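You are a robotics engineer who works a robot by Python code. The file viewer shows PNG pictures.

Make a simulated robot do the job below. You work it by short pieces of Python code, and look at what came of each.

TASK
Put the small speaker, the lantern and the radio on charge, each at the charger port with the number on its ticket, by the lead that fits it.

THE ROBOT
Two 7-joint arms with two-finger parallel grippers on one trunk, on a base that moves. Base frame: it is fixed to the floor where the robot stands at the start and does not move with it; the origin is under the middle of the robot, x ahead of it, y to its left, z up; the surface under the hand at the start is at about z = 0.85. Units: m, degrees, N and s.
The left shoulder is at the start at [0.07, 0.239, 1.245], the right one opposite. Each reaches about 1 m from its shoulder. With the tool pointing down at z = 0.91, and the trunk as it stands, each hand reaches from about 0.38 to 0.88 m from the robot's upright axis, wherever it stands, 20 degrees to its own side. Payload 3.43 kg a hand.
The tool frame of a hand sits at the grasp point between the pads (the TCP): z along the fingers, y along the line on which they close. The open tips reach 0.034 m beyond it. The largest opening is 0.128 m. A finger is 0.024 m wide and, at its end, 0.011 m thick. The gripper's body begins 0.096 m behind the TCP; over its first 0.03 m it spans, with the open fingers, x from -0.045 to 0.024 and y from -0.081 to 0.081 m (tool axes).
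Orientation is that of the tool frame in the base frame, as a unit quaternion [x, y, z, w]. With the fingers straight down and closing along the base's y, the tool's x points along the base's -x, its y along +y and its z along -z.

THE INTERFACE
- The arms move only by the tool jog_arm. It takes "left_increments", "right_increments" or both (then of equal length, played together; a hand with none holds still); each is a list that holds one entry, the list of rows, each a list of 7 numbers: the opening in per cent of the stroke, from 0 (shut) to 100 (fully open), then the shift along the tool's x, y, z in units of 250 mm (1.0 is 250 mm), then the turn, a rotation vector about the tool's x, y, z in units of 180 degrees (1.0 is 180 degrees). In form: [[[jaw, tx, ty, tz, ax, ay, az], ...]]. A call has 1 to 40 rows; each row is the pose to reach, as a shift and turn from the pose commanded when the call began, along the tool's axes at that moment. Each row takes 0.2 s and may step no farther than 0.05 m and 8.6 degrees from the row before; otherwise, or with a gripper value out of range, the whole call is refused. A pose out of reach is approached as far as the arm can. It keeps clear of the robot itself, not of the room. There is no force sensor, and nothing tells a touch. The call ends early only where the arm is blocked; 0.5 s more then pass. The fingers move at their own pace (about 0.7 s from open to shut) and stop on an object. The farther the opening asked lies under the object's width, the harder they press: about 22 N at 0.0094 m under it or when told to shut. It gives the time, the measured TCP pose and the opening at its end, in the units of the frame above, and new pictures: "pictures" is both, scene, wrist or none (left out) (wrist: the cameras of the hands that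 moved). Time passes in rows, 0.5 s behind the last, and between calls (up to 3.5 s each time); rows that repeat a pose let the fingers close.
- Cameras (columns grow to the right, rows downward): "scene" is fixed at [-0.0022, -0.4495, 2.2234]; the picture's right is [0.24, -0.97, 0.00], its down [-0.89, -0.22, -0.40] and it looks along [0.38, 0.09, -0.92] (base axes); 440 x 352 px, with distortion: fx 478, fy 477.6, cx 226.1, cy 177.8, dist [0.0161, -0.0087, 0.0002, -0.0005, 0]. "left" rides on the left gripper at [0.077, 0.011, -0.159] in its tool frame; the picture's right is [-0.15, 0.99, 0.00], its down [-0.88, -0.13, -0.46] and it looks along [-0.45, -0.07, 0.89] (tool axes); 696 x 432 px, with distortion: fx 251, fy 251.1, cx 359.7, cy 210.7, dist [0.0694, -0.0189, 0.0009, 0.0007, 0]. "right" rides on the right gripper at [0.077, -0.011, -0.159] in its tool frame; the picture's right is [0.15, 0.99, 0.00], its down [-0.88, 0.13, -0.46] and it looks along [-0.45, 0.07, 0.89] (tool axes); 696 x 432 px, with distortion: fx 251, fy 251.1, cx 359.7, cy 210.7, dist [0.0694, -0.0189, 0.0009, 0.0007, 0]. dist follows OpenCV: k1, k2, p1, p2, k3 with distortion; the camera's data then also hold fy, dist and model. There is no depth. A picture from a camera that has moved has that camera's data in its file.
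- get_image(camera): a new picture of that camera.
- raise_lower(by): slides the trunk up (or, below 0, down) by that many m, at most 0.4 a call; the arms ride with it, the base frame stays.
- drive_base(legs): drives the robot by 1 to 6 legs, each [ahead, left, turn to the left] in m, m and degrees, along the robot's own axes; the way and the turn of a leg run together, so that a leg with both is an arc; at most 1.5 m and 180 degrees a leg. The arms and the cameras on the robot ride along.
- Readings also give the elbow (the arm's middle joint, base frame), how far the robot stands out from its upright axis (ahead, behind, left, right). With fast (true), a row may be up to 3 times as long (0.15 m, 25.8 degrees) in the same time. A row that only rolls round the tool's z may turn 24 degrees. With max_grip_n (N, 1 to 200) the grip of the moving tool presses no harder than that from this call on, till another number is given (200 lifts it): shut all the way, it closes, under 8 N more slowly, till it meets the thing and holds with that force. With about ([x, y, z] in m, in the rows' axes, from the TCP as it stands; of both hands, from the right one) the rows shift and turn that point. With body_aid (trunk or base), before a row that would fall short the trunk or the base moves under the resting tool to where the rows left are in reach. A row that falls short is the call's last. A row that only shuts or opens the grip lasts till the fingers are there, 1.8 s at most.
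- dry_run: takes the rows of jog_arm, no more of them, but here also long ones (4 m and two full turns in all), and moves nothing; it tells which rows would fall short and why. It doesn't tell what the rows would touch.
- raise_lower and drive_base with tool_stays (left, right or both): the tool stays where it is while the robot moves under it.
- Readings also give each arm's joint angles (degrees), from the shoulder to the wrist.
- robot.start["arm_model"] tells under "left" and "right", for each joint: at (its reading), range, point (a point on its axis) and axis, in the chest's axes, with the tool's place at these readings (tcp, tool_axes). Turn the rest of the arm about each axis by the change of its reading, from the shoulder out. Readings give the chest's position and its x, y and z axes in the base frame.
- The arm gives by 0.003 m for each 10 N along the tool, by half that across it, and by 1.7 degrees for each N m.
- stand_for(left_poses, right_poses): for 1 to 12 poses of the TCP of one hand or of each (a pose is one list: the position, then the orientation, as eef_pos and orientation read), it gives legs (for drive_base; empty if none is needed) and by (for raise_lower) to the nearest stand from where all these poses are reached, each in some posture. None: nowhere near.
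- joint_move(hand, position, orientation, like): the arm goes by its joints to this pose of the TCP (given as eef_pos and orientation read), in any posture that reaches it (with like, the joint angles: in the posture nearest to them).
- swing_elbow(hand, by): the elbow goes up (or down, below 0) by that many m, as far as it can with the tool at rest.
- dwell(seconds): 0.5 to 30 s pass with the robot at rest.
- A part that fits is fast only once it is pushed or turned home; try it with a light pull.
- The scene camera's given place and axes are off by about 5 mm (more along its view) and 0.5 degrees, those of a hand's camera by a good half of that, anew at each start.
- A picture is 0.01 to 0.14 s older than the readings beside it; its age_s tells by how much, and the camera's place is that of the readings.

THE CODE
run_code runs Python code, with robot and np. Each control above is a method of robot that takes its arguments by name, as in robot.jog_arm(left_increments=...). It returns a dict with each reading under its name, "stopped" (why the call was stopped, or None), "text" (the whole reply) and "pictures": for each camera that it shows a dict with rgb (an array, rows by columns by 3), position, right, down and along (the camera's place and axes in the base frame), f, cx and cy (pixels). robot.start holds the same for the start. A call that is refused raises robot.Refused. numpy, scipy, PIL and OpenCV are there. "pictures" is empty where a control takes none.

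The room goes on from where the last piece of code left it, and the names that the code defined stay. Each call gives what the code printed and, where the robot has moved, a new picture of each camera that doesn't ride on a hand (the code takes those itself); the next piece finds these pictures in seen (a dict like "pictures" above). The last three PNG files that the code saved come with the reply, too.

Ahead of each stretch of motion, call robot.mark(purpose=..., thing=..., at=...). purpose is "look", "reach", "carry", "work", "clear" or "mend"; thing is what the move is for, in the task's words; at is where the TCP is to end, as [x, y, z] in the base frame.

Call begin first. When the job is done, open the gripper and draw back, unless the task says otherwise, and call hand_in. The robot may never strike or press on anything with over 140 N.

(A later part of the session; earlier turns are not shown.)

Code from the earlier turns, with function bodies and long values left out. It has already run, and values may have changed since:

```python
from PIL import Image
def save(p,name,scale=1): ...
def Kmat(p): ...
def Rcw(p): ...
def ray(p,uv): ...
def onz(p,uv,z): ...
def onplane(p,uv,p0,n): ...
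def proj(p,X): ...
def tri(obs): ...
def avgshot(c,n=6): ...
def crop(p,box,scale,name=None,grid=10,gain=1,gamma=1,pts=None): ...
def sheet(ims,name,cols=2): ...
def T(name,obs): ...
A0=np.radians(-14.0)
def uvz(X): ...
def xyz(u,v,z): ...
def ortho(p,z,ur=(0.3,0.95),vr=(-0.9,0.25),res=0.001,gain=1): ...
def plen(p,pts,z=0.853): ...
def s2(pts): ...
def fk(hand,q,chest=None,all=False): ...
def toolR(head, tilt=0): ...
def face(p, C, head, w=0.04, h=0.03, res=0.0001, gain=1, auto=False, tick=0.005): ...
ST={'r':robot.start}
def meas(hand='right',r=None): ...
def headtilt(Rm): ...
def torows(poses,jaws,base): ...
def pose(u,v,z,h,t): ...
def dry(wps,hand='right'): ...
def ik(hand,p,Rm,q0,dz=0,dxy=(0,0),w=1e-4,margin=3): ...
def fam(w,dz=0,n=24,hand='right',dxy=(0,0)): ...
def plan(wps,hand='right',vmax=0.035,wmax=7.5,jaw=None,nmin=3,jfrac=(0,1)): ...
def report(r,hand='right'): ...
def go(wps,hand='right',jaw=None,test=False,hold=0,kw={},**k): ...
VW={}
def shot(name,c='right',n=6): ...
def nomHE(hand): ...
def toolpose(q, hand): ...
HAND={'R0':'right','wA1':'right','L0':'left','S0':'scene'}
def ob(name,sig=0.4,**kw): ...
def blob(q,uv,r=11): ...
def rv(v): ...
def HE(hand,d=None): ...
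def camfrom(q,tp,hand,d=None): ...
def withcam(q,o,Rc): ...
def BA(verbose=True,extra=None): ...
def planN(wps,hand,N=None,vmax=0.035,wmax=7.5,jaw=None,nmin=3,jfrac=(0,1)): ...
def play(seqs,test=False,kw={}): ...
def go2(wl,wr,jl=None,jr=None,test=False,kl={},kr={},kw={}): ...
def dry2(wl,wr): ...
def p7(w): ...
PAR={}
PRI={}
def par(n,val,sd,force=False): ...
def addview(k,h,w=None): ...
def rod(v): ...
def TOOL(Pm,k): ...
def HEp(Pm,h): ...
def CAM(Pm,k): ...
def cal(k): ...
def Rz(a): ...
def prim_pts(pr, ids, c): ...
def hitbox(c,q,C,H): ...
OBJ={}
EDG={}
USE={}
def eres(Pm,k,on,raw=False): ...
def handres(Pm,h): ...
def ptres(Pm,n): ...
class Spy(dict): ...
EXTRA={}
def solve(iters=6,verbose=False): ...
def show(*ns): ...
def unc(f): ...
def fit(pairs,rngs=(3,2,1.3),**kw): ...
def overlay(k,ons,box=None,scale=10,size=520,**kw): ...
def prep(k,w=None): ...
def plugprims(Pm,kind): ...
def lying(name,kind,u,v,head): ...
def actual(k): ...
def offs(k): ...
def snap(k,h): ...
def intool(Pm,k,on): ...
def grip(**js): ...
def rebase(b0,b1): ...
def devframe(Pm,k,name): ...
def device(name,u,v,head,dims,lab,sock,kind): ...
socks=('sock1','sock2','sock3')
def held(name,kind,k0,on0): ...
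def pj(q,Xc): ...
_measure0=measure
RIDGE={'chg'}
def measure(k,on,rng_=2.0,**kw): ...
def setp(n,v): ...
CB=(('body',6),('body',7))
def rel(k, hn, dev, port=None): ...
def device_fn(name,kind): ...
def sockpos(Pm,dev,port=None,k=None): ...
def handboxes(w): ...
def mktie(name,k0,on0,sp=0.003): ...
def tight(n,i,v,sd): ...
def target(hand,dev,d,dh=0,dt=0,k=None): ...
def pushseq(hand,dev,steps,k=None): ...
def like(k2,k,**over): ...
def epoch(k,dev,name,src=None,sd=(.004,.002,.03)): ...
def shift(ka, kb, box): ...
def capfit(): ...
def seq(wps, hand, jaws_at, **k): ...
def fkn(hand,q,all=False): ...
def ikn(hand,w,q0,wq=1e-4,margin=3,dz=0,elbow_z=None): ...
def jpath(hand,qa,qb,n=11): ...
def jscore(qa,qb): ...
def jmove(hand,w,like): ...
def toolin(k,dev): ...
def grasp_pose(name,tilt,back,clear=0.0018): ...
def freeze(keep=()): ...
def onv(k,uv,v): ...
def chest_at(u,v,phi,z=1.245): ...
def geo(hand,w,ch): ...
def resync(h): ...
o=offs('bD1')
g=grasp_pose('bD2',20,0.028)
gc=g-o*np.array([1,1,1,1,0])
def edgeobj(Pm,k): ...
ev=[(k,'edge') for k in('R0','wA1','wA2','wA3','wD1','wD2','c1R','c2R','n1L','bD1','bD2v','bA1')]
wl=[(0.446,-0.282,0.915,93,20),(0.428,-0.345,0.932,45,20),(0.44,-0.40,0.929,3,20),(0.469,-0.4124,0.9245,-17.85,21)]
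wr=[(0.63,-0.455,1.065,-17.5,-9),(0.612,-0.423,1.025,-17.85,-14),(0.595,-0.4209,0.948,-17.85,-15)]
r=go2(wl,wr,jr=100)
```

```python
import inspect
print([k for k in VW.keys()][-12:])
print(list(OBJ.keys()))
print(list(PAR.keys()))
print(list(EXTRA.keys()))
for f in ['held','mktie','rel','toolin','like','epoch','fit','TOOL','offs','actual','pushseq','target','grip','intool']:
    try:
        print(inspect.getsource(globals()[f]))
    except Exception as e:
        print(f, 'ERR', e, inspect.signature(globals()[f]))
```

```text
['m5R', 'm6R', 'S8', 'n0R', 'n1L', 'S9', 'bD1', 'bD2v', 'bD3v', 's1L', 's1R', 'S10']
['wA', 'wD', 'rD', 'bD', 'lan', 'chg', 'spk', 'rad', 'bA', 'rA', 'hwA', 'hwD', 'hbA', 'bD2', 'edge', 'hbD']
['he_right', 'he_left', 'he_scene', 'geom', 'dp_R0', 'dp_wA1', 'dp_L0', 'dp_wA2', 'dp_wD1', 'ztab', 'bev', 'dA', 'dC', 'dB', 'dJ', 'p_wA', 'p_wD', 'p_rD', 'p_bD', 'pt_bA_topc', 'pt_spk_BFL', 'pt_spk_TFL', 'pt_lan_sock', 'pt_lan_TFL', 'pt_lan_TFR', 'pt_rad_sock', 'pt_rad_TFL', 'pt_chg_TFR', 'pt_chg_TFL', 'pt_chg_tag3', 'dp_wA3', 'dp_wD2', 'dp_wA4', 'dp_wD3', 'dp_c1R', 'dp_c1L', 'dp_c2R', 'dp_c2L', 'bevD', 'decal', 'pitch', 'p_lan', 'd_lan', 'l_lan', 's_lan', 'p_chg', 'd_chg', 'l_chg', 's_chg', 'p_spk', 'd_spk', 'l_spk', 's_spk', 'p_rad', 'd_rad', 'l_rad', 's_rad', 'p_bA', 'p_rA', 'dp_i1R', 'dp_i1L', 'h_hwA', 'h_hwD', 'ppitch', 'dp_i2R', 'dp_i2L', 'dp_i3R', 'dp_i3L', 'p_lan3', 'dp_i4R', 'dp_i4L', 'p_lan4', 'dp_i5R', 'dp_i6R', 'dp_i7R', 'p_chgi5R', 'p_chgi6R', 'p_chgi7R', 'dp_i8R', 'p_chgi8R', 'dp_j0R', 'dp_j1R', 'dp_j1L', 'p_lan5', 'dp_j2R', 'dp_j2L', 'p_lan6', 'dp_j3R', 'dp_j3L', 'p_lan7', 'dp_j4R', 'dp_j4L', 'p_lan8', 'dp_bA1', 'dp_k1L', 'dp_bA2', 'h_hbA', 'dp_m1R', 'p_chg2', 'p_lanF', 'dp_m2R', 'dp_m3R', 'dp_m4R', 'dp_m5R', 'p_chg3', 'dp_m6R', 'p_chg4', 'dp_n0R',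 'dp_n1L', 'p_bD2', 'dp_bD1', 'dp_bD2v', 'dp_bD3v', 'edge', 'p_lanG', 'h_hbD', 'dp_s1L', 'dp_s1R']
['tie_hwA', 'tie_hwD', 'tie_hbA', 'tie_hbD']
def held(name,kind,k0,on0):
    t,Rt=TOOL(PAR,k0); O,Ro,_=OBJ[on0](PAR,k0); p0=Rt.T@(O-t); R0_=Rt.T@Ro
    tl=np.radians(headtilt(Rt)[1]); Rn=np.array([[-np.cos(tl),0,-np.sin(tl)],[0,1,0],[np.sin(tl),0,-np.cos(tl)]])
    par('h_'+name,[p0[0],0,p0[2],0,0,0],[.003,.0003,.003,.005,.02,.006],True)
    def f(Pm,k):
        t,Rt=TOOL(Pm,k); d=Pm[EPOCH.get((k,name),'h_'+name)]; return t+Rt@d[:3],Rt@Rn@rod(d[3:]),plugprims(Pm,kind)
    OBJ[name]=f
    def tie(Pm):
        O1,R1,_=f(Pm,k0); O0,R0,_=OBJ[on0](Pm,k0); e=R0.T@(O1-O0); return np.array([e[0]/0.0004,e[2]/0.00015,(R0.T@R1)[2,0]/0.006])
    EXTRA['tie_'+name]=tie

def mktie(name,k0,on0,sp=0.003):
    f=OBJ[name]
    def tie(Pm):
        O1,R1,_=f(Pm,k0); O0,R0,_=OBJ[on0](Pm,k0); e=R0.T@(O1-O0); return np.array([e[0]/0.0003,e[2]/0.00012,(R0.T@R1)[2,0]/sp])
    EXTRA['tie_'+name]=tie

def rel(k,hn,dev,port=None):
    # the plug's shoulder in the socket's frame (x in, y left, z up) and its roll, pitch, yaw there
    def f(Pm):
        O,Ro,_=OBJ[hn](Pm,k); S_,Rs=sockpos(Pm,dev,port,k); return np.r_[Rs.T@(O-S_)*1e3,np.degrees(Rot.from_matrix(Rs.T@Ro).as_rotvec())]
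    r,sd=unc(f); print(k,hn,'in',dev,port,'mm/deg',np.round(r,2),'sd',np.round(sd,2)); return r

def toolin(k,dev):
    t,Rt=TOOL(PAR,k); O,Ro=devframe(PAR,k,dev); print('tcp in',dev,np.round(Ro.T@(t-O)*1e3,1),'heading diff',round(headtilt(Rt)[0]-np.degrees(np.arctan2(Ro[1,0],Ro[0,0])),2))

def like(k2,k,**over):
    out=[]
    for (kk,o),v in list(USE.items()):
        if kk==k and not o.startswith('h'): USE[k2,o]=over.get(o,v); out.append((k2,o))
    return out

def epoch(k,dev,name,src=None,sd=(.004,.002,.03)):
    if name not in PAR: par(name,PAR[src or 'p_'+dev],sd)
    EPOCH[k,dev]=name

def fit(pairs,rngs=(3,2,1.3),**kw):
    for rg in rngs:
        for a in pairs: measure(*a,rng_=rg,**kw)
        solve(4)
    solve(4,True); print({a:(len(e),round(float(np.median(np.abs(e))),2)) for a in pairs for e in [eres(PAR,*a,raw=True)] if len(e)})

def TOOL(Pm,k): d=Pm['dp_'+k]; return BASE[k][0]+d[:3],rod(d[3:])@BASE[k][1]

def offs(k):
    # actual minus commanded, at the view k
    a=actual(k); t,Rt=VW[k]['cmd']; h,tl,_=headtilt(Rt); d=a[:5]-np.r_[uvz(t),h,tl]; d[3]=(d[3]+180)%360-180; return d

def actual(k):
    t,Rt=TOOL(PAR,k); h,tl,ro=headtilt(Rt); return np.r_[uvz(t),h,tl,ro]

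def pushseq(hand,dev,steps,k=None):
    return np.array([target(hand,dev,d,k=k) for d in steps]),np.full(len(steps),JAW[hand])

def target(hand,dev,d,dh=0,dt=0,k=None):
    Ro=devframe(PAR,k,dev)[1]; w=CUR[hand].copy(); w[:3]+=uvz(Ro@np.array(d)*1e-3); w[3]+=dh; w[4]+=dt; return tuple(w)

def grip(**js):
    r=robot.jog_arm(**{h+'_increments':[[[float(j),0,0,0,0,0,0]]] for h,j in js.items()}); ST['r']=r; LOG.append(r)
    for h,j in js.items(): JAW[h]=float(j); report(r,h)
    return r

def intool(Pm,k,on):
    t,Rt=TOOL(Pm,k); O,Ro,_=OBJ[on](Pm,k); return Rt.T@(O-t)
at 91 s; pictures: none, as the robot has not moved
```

```python
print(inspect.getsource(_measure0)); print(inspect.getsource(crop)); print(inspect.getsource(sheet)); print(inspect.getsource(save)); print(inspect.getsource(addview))
print({k:v for k,v in USE.items() if k[1].startswith('h')})
print(PAR['h_hbD'],PRI['h_hbD'],PAR['dC'],PAR['l_spk'],PAR['s_spk'],PAR['d_spk'],PAR['p_spk'])
Image.fromarray(VW['s1L']['rgb']).resize((1392,864),Image.LANCZOS).save('a.png')
Image.fromarray(VW['s1R']['rgb']).resize((1392,864),Image.LANCZOS).save('b.png')
```

```text
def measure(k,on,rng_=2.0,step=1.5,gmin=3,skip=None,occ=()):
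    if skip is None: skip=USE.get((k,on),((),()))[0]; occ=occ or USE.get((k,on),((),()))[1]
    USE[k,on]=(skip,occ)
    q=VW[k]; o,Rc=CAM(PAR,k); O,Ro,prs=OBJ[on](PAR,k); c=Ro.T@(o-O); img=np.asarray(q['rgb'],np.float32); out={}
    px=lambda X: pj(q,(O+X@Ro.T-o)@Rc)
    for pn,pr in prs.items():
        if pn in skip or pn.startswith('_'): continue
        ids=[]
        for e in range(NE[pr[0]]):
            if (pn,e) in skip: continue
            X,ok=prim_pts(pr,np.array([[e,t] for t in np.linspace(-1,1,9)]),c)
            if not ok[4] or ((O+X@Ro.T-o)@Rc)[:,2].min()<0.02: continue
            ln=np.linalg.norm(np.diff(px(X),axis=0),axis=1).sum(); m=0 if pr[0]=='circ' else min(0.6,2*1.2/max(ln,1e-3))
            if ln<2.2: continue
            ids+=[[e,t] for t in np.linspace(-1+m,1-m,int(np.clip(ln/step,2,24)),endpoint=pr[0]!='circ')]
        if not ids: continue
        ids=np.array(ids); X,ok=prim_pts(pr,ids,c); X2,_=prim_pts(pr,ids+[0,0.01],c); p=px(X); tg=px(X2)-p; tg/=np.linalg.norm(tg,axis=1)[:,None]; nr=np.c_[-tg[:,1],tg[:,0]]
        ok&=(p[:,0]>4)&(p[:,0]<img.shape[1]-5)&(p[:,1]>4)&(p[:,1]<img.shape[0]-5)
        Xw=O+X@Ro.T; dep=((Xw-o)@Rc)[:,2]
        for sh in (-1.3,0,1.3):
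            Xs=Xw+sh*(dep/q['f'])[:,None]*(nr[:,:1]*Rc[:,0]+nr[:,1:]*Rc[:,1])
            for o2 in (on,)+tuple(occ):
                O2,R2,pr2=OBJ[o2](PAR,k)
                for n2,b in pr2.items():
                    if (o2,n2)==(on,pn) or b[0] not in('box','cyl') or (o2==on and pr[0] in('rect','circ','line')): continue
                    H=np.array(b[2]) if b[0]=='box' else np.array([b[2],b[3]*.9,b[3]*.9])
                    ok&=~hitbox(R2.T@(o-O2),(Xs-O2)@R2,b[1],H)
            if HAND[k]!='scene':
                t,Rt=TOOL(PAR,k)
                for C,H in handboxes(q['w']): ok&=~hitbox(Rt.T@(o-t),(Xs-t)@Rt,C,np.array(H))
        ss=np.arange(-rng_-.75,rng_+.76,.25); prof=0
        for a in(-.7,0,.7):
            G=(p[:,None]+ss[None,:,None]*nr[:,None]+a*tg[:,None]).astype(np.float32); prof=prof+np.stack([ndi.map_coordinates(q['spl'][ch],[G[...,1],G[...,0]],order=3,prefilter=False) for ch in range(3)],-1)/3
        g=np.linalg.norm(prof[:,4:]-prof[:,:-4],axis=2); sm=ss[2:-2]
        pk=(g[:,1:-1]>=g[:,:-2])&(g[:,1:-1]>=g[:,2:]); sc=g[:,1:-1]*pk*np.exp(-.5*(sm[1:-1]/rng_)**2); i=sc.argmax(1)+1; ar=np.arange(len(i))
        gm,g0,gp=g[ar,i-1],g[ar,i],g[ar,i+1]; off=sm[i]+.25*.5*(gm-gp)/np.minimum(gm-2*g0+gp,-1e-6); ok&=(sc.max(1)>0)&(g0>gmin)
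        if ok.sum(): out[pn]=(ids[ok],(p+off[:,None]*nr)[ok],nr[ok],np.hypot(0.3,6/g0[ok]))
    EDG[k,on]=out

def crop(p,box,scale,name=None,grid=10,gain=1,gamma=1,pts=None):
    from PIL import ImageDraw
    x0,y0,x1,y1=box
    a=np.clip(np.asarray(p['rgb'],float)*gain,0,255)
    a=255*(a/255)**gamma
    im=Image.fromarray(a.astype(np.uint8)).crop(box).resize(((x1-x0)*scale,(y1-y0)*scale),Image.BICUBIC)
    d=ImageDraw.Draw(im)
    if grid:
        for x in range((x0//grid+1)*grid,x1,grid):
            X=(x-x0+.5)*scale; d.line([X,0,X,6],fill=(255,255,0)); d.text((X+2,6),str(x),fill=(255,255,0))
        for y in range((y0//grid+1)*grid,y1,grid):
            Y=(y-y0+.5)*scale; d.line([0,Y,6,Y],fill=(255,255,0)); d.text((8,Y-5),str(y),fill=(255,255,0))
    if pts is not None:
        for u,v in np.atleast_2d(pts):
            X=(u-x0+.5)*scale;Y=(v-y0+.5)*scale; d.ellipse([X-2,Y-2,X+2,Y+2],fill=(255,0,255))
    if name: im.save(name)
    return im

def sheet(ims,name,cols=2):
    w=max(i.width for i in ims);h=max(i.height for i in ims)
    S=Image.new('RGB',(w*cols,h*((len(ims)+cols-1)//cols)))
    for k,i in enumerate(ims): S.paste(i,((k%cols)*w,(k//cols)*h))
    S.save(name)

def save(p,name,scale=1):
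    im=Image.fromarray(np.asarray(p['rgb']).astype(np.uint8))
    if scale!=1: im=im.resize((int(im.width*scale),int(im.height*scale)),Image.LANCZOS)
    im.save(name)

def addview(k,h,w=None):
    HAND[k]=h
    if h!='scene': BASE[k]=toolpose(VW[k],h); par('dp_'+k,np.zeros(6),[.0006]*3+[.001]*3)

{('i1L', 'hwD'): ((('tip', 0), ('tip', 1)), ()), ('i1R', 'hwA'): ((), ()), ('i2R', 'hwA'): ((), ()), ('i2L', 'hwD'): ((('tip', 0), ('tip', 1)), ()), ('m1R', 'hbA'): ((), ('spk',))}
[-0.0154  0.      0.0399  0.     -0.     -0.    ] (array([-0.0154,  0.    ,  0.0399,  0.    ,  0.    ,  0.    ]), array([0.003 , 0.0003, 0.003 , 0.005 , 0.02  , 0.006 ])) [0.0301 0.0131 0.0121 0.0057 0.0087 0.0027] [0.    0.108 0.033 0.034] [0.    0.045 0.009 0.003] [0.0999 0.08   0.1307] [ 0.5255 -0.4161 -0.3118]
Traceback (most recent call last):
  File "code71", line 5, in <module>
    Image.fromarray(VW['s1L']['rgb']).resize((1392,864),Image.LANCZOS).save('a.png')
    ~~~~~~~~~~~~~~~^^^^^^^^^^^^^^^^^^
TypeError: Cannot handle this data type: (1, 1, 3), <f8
at 91 s; pictures: none, as the robot has not moved
```

```python
save(VW['s1L'],'a.png',2); save(VW['s1R'],'b.png',2)
sheet([overlay('s1L',['spk','hbD'],(335,205,395,275),10),overlay('s1R',['spk','hbD'],(345,50,405,120),10)],'c.png')
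```

```text
at 91 s; pictures: a.png, b.png, c.png
```

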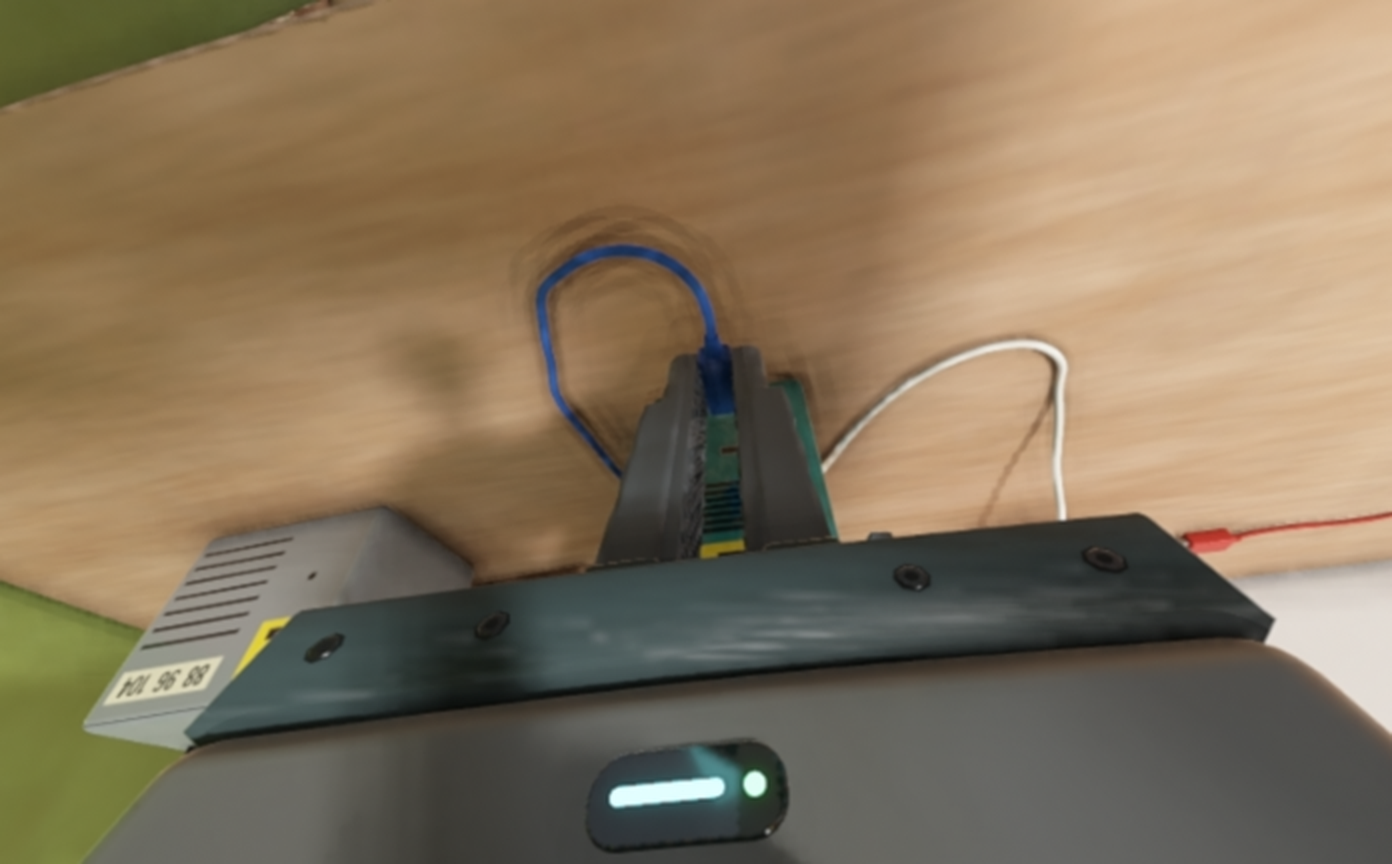

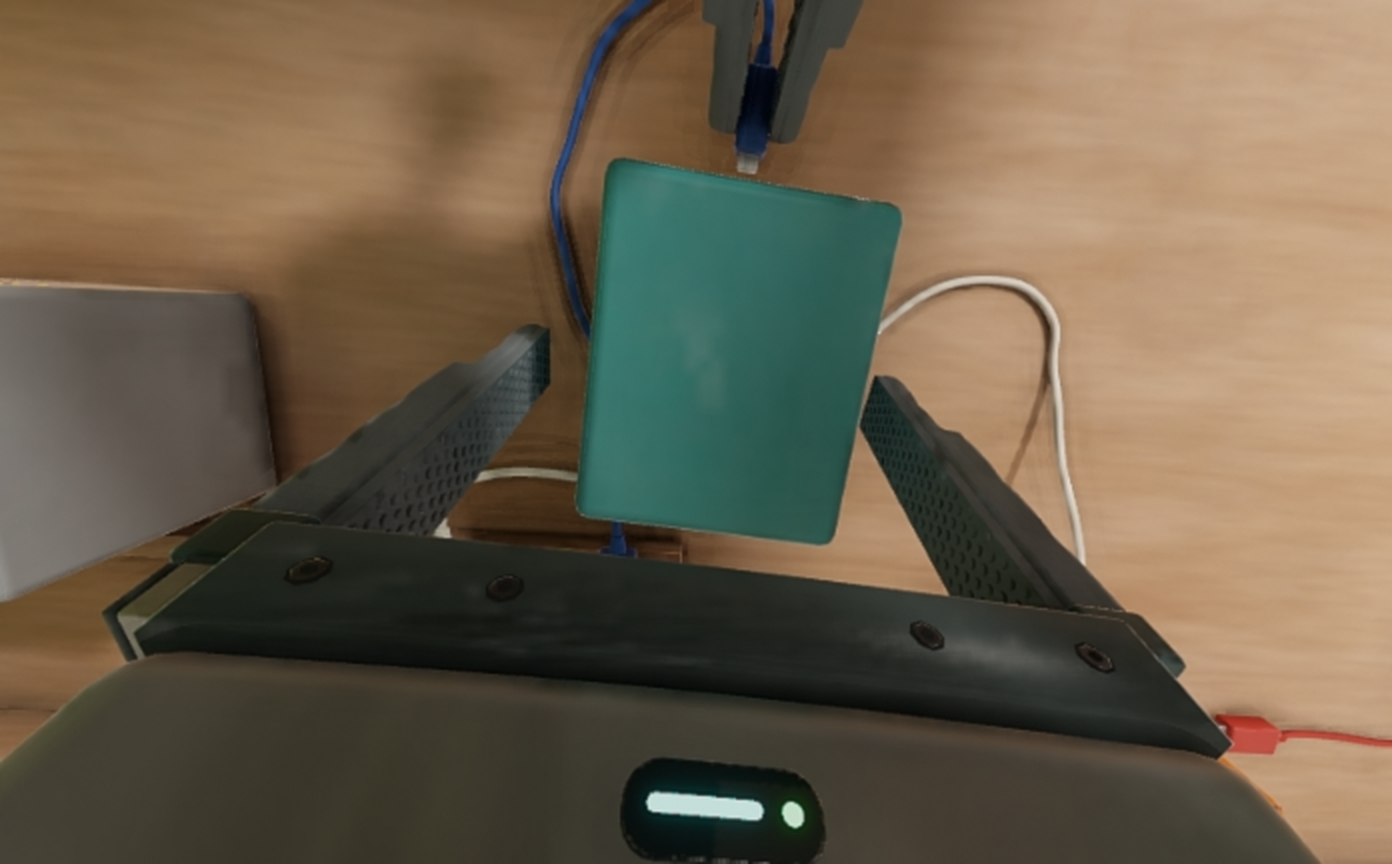

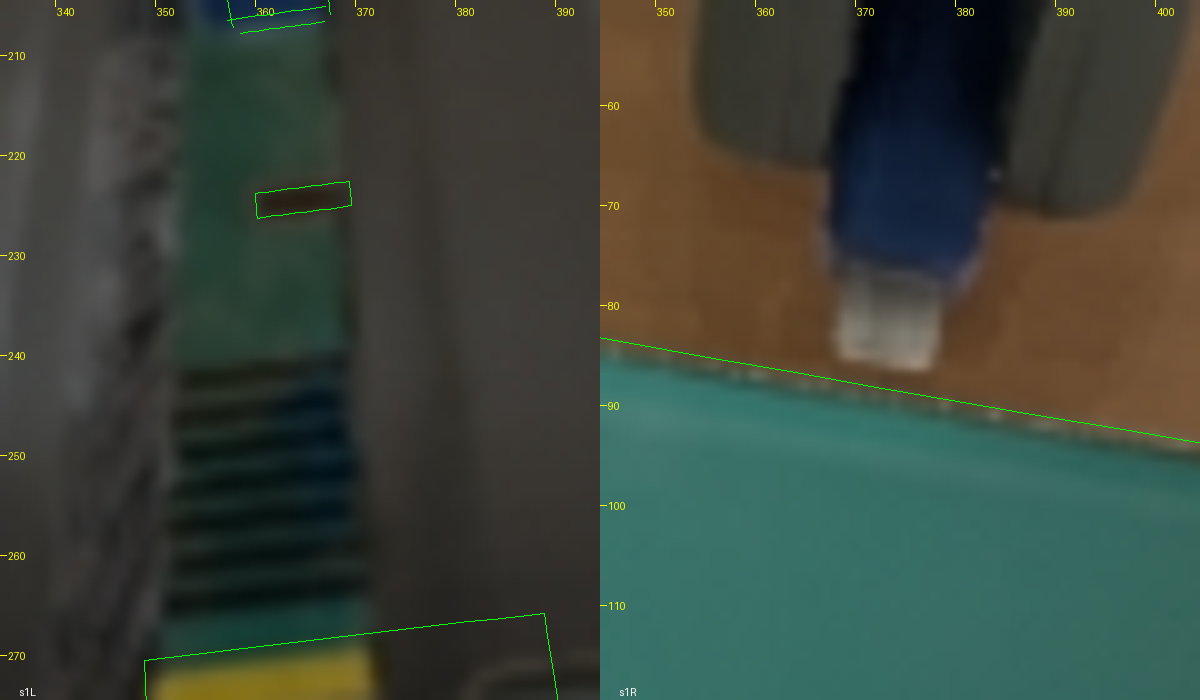

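```python
PART={'s1R':'s1L'}
_f_hbD=OBJ['hbD']
def mkpart(f,hand):
    def g(Pm,k):
        return f(Pm,PART[k] if (HAND[k]!=hand and k in PART) else k)
    return g
OBJ['hbD']=mkpart(_f_hbD,'left')
sheet([overlay('s1L',['hbD'],(335,160,385,220),12,gain=2.2),overlay('s1R',['hbD'],(350,25,405,95),10,gain=2.0)],'c.png')
sheet([crop(VW['s1L'],(335,160,385,220),12,gain=2.2),crop(VW['s1R'],(350,25,405,95),10,gain=2.0)],'b.png')
print(PAR['bev'],PAR['bevD'],PAR['decal'])
```

```text
[0.0024] [0.0053] [0.0002]
at 91 s; pictures: c.png, b.png
```

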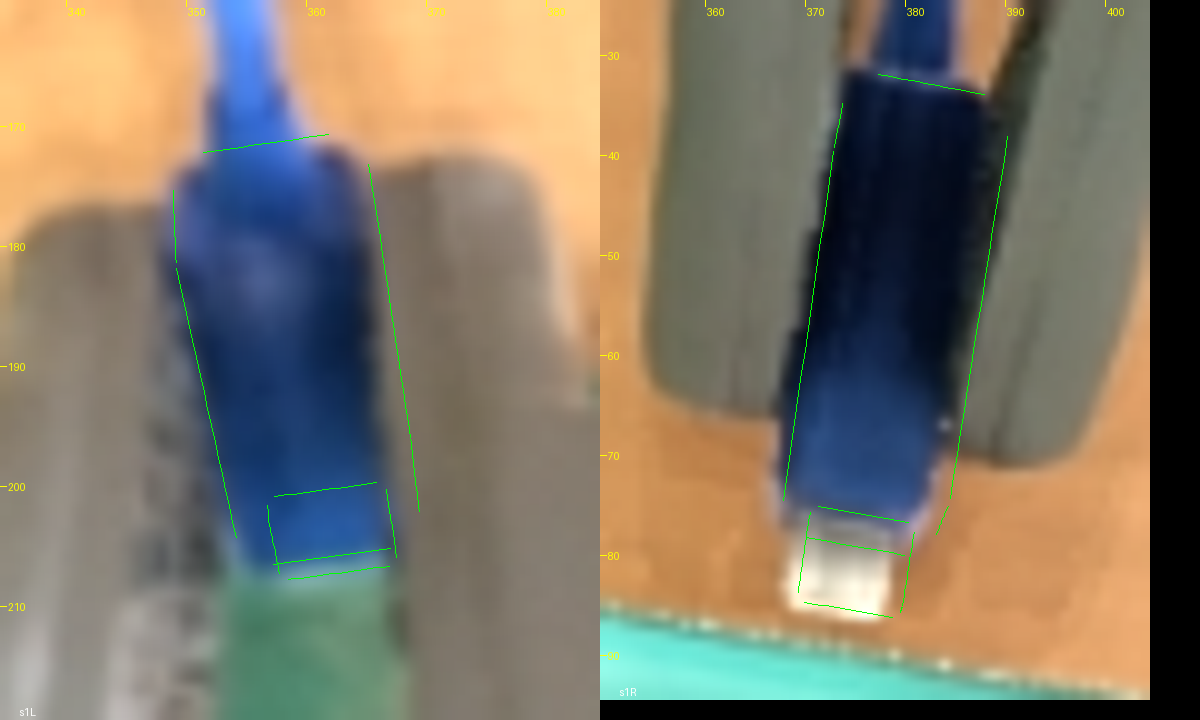

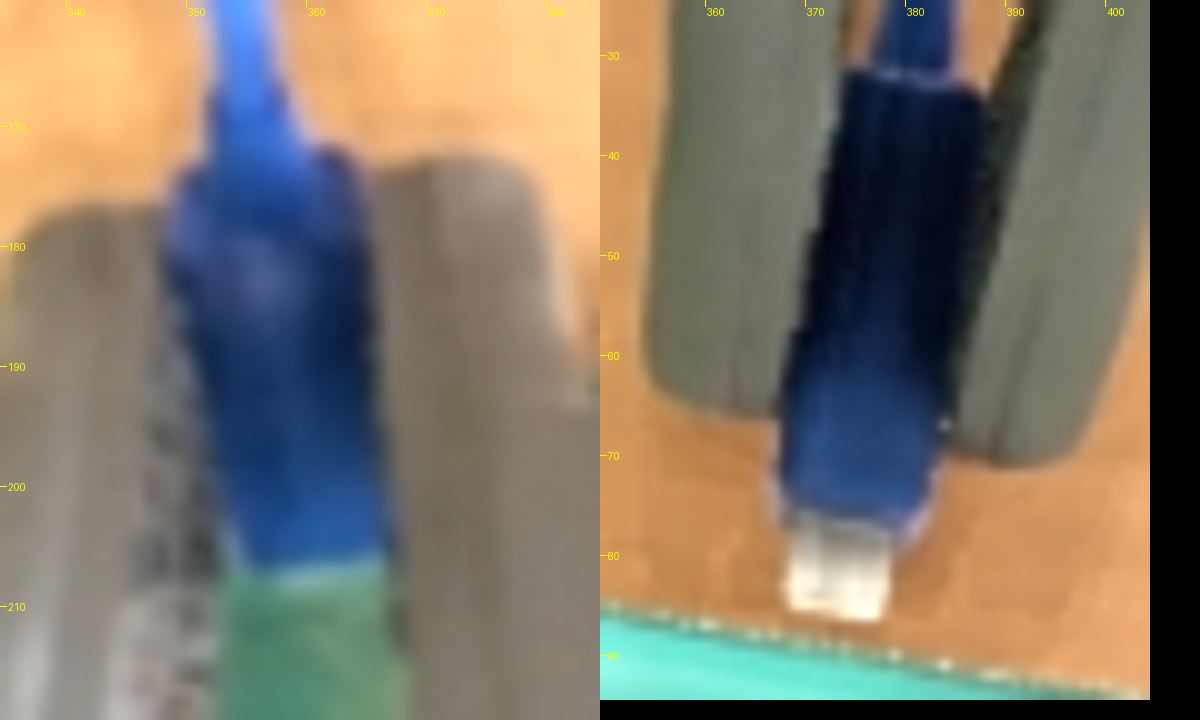

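```python
print([ (k,v) for k,v in USE.items() if k[1]=='rad'])
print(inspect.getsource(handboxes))
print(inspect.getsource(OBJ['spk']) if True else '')
sheet([overlay('s1L',['spk','rad'],(30,170,440,390),3,gain=1.5),overlay('s1R',['spk','rad'],(0,60,470,310),3)],'c.png',1)
```

```text
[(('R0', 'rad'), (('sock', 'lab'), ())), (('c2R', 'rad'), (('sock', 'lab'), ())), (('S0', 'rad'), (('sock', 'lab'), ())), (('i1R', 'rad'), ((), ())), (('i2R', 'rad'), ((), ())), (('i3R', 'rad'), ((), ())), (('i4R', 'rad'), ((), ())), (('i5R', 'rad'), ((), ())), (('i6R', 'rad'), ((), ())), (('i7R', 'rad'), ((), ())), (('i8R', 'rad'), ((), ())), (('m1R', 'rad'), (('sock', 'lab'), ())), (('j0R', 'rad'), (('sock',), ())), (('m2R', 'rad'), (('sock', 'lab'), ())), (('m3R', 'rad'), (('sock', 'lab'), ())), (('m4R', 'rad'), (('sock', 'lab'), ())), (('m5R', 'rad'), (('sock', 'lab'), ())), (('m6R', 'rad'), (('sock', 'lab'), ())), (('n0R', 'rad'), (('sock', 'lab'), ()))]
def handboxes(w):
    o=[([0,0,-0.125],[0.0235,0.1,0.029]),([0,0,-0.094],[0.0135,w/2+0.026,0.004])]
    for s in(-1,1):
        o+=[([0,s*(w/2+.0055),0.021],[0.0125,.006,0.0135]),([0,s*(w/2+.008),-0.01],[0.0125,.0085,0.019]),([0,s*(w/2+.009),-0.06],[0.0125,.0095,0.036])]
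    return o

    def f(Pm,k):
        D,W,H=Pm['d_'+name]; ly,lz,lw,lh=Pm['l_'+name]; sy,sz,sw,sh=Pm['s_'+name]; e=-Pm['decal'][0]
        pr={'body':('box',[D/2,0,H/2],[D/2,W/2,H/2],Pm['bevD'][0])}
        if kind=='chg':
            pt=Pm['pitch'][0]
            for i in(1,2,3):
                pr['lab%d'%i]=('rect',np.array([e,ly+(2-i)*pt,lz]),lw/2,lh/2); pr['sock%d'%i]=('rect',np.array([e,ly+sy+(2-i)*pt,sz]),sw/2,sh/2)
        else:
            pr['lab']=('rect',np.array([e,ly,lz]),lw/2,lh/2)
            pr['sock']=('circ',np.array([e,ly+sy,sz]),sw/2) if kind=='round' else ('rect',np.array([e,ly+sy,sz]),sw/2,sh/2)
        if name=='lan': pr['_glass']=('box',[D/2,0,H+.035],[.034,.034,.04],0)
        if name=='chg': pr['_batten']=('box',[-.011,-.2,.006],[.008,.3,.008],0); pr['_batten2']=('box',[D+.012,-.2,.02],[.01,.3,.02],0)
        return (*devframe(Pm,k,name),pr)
at 91 s; pictures: c.png
```

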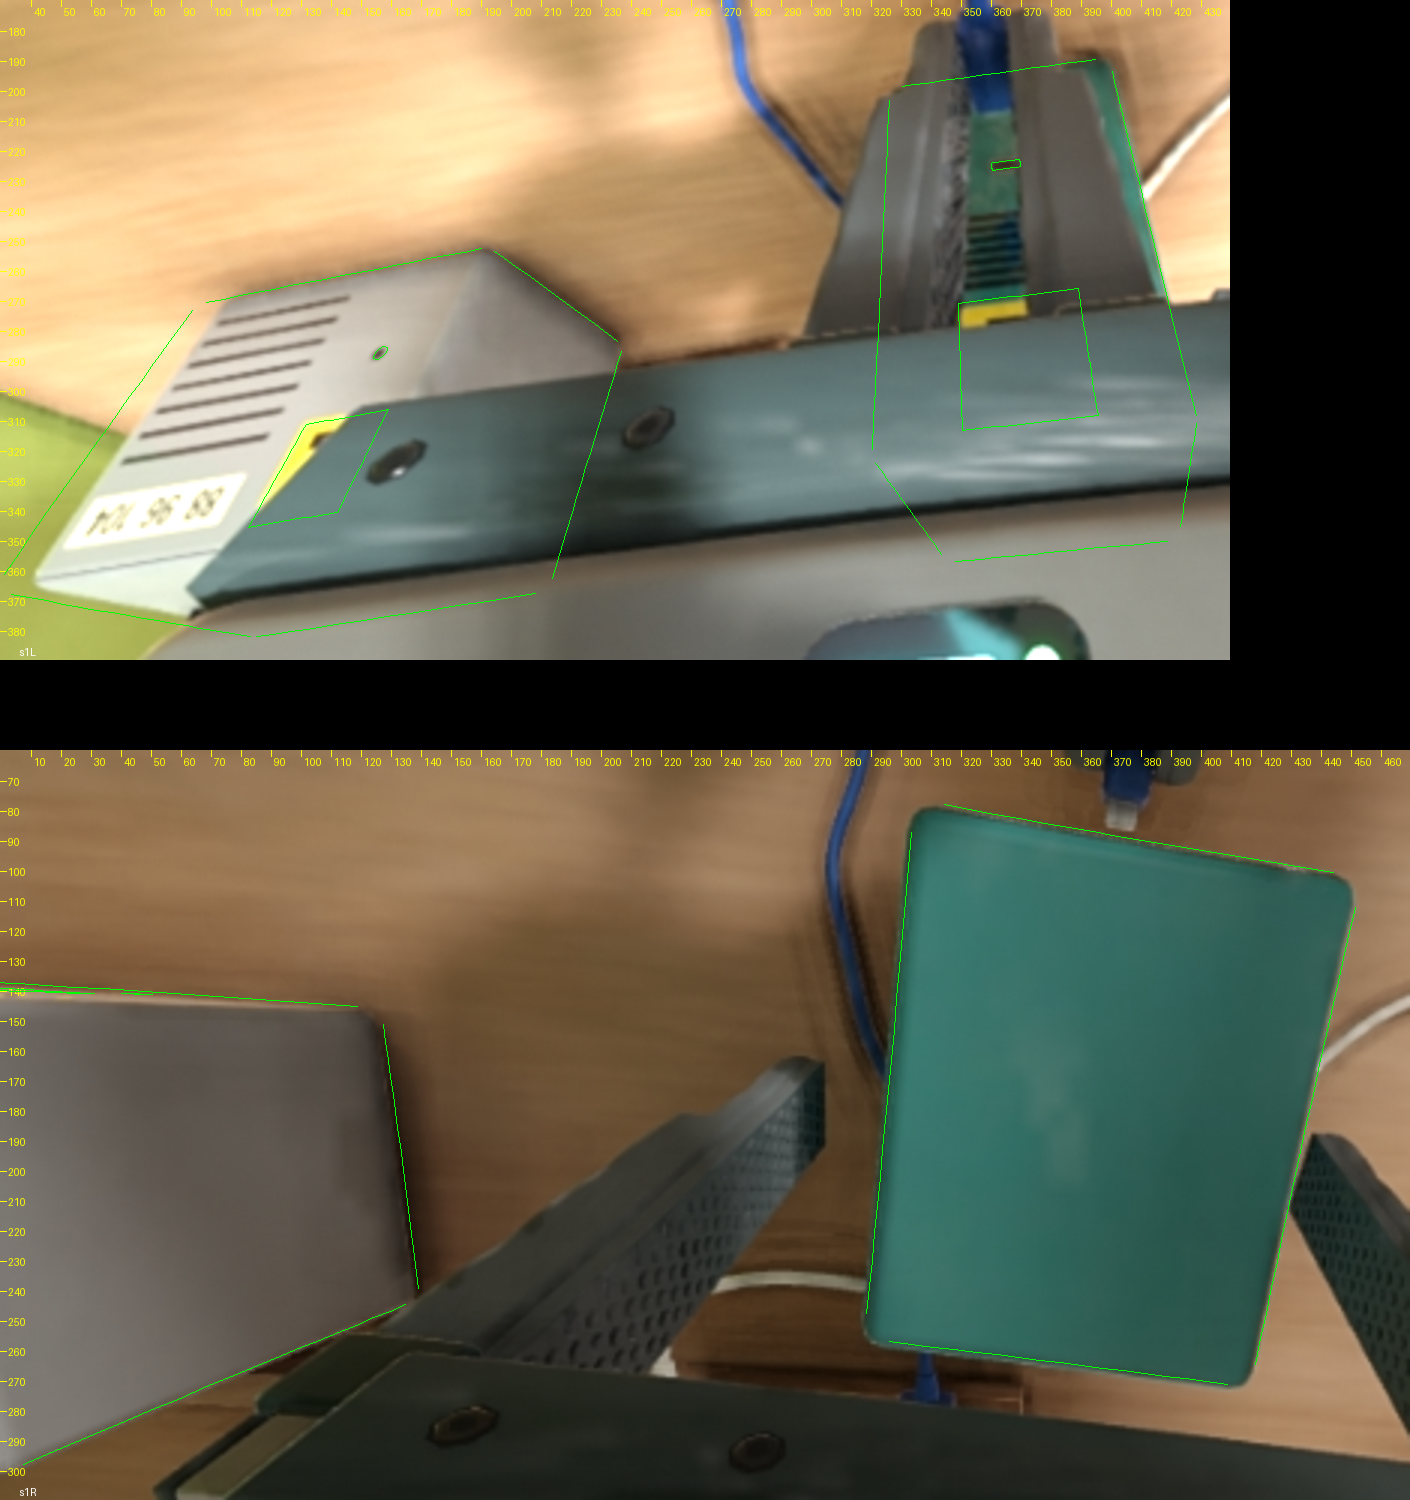

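```python
print(PAR['d_rad'],PRI['d_rad'],PAR['p_rad'],PAR['l_rad'],PRI['l_rad'],PAR['s_rad'],PRI['s_rad'],PRI['l_spk'],PRI['s_spk'],PRI['d_spk'])
print({k:{pn:sorted(set(v[0][:,0].astype(int))) for pn,v in e.items()} for k,e in EDG.items() if k[1]=='rad' and k[0] in('R0','c2R','S0','i1R','n0R','m1R')})
print(RIDGE)
sheet([overlay('s1L',['rad'],(20,240,250,390),6,gain=1.2),overlay('n0R',['rad'])],'c.png',1)
```

```text
[0.1003 0.1397 0.1103] (array([0.1 , 0.14, 0.11]), array([0.0003, 0.0003, 0.0003])) [ 0.5723 -0.7136 -0.2239] [0.0442 0.0859 0.0326 0.0334] (array([0.045, 0.085, 0.033, 0.034]), array([0.004, 0.004, 0.004, 0.004])) [-0.0003  0.045   0.0051  0.004 ] (array([0.   , 0.045, 0.004, 0.004]), array([0.0002, 0.0001, 0.001 , 0.001 ])) (array([0.   , 0.108, 0.033, 0.034]), array([0.004, 0.004, 0.004, 0.004])) (array([0.   , 0.045, 0.009, 0.003]), array([0.0002, 0.004 , 0.001 , 0.001 ])) (array([0.1 , 0.08, 0.13]), array([0.0003, 0.0003, 0.0003]))
{('R0', 'rad'): {'body': [np.int64(1), np.int64(4), np.int64(7), np.int64(8), np.int64(11)]}, ('c2R', 'rad'): {'body': [np.int64(1), np.int64(4), np.int64(5), np.int64(8), np.int64(10)]}, ('S0', 'rad'): {'body': [np.int64(1), np.int64(2), np.int64(4), np.int64(7), np.int64(8), np.int64(11)]}, ('i1R', 'rad'): {'body': [np.int64(1), np.int64(4), np.int64(7), np.int64(8)], 'lab': [np.int64(0), np.int64(1), np.int64(2), np.int64(3)], 'sock': [np.int64(0)]}, ('m1R', 'rad'): {'body': [np.int64(1), np.int64(4), np.int64(8)]}, ('n0R', 'rad'): {'body': [np.int64(1), np.int64(2), np.int64(4), np.int64(5), np.int64(8), np.int64(10)]}}
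{'chg'}
at 91 s; pictures: c.png
```

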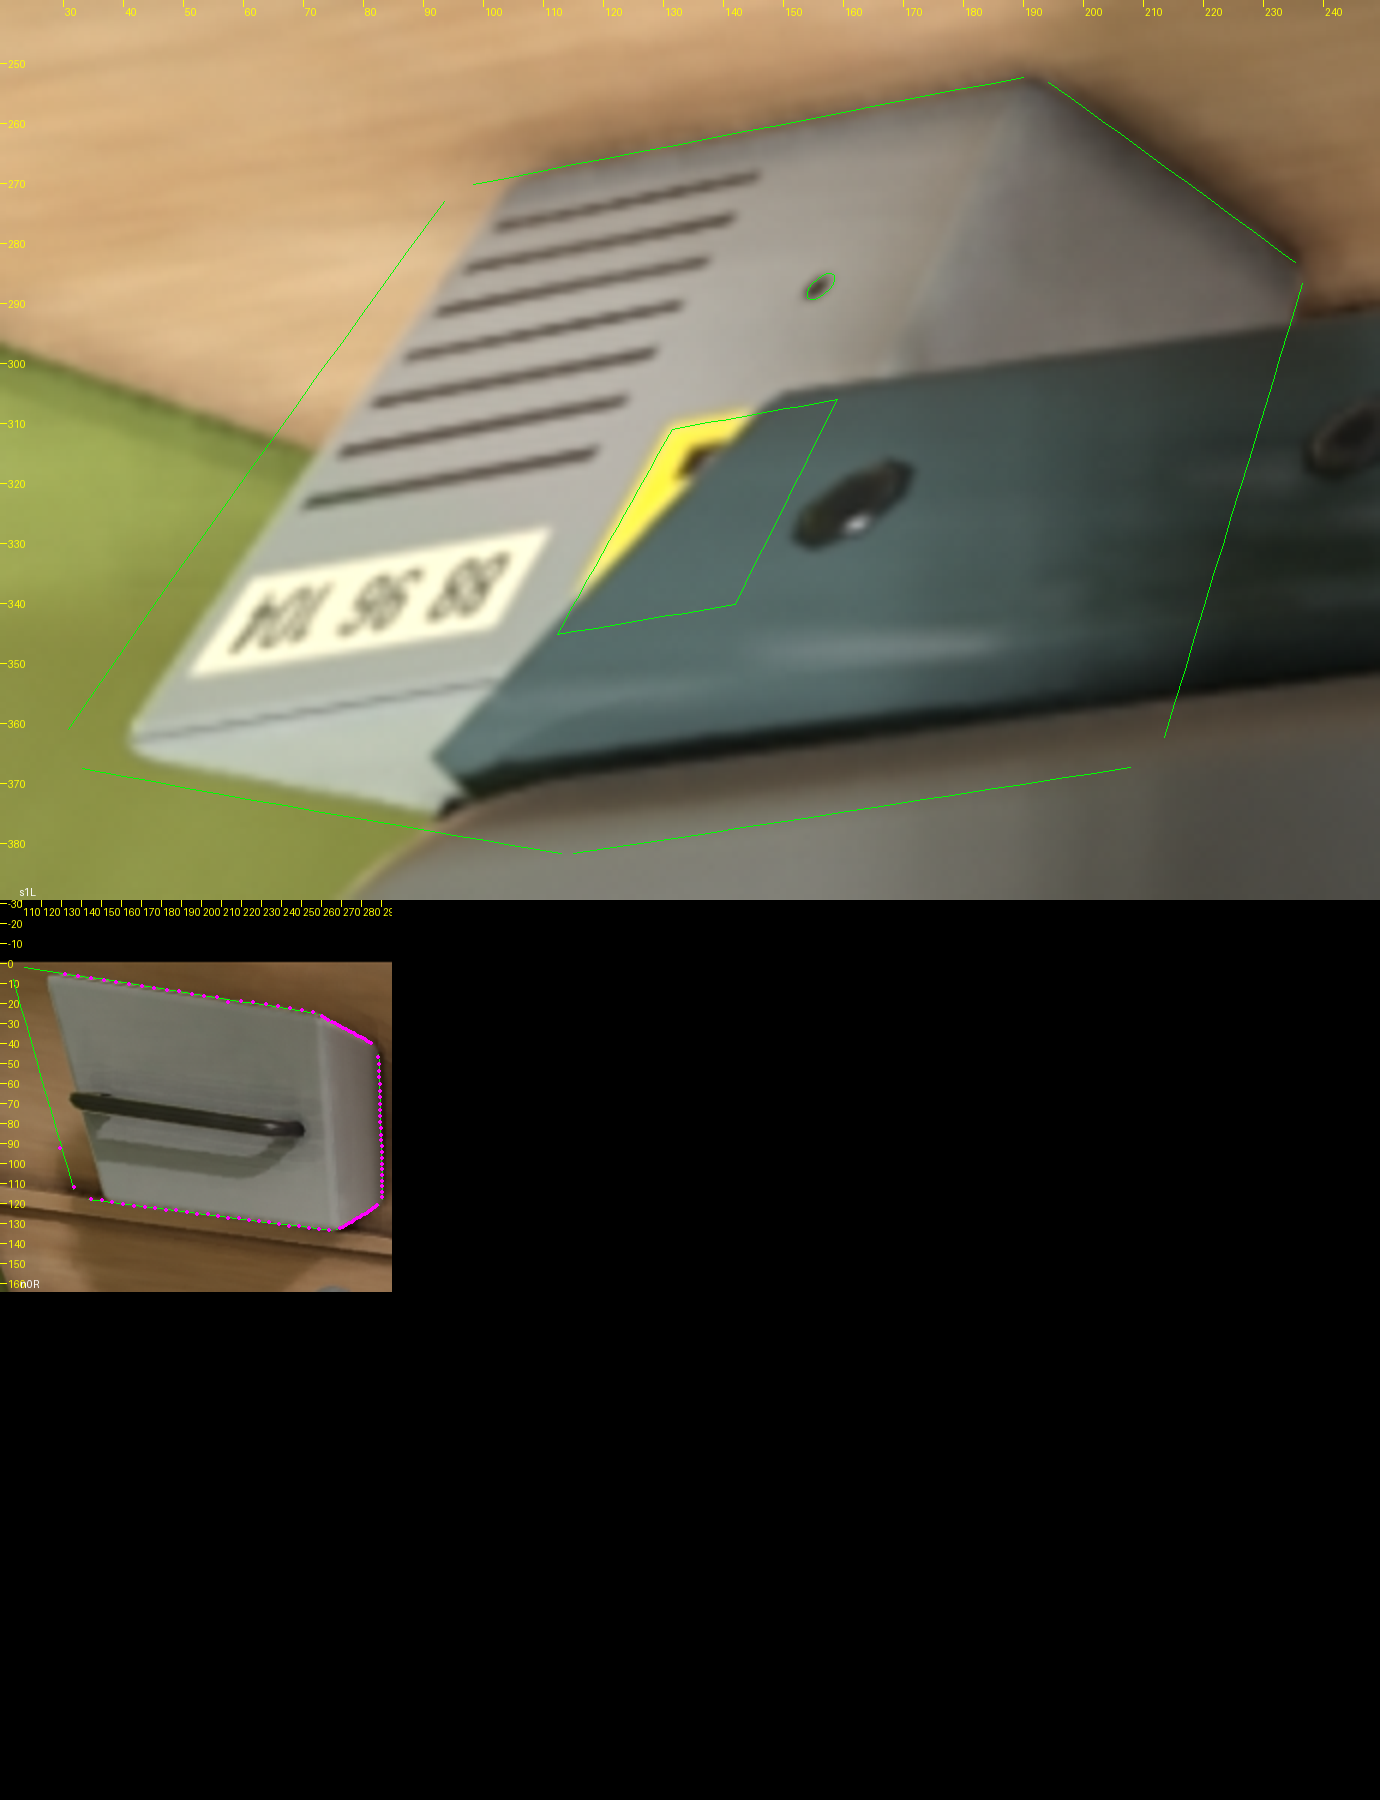

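```python
par('d_rad',[0.1,0.13,0.11],[.0003,.001,.0003],True)
p=PAR['p_rad'].copy(); a=p[2]-np.radians(-14); p[0]+=-np.sin(a)*0.005; p[1]+=np.cos(a)*0.005; PAR['p_rad'][:]=p; PRI['p_rad']=(p.copy(),PRI['p_rad'][1])
par('l_rad',[0.0392,0.0859,0.0326,0.0334],.004,True)
radv=[k for k in EDG if k[1]=='rad']
print(radv)
USE['s1L','rad']=((),()); USE['s1R','rad']=(('sock','lab'),())
USE['s1L','spk']=((),('hbD',)); USE['s1R','spk']=(('sock','lab'),())
par('s_spk',[0,.045,.009,.003],[.0002,.0001,.001,.001],True)
fit(radv+[('s1L','rad'),('s1R','rad'),('s1L','spk'),('s1R','spk')],rngs=(3,2,1.3))
for n in ['d_rad','p_rad','l_rad','s_rad','d_spk','p_spk','l_spk','s_spk','dp_s1L','dp_s1R']: print(n,np.round(PAR[n],4))
sheet([overlay('s1L',['rad'],(20,240,250,390),4,gain=1.2),overlay('s1L',['spk'],(335,180,425,290),6,gain=1.8),overlay('s1R',['spk','rad'],(0,60,470,310),2),overlay('s1L',['spk'],(350,213,378,237),24,gain=2.2)],'c.png',2)
```

```text
[('R0', 'rad'), ('c2R', 'rad'), ('S0', 'rad'), ('i1R', 'rad'), ('i2R', 'rad'), ('m1R', 'rad'), ('j0R', 'rad'), ('m2R', 'rad'), ('n0R', 'rad')]
cost 2991.0 n 9276 iters 1
{('R0', 'rad'): (105, 0.13), ('c2R', 'rad'): (108, 0.17), ('S0', 'rad'): (105, 0.13), ('i1R', 'rad'): (185, 0.11), ('i2R', 'rad'): (62, 0.13), ('m1R', 'rad'): (45, 0.1), ('j0R', 'rad'): (190, 0.11), ('m2R', 'rad'): (43, 0.09), ('n0R', 'rad'): (130, 0.14), ('s1L', 'rad'): (65, 0.34), ('s1R', 'rad'): (42, 0.14), ('s1L', 'spk'): (28, 0.03), ('s1R', 'spk'): (96, 0.22)}
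d_rad [0.1003 0.125  0.1104]
p_rad [ 0.5724 -0.7063 -0.223 ]
l_rad [0.0367 0.0858 0.0326 0.0334]
s_rad [-0.0006  0.045   0.0044  0.004 ]
d_spk [0.0999 0.08   0.1307]
p_spk [ 0.5256 -0.4162 -0.311 ]
l_spk [0.0007 0.1091 0.033  0.0335]
s_spk [0.     0.045  0.009  0.0028]
dp_s1L [ 0.0001  0.0002  0.0001  0.0003 -0.0002 -0.0007]
dp_s1R [-0.0004  0.0007 -0.0005  0.0012 -0.     -0.0017]
at 91 s; pictures: c.png
```

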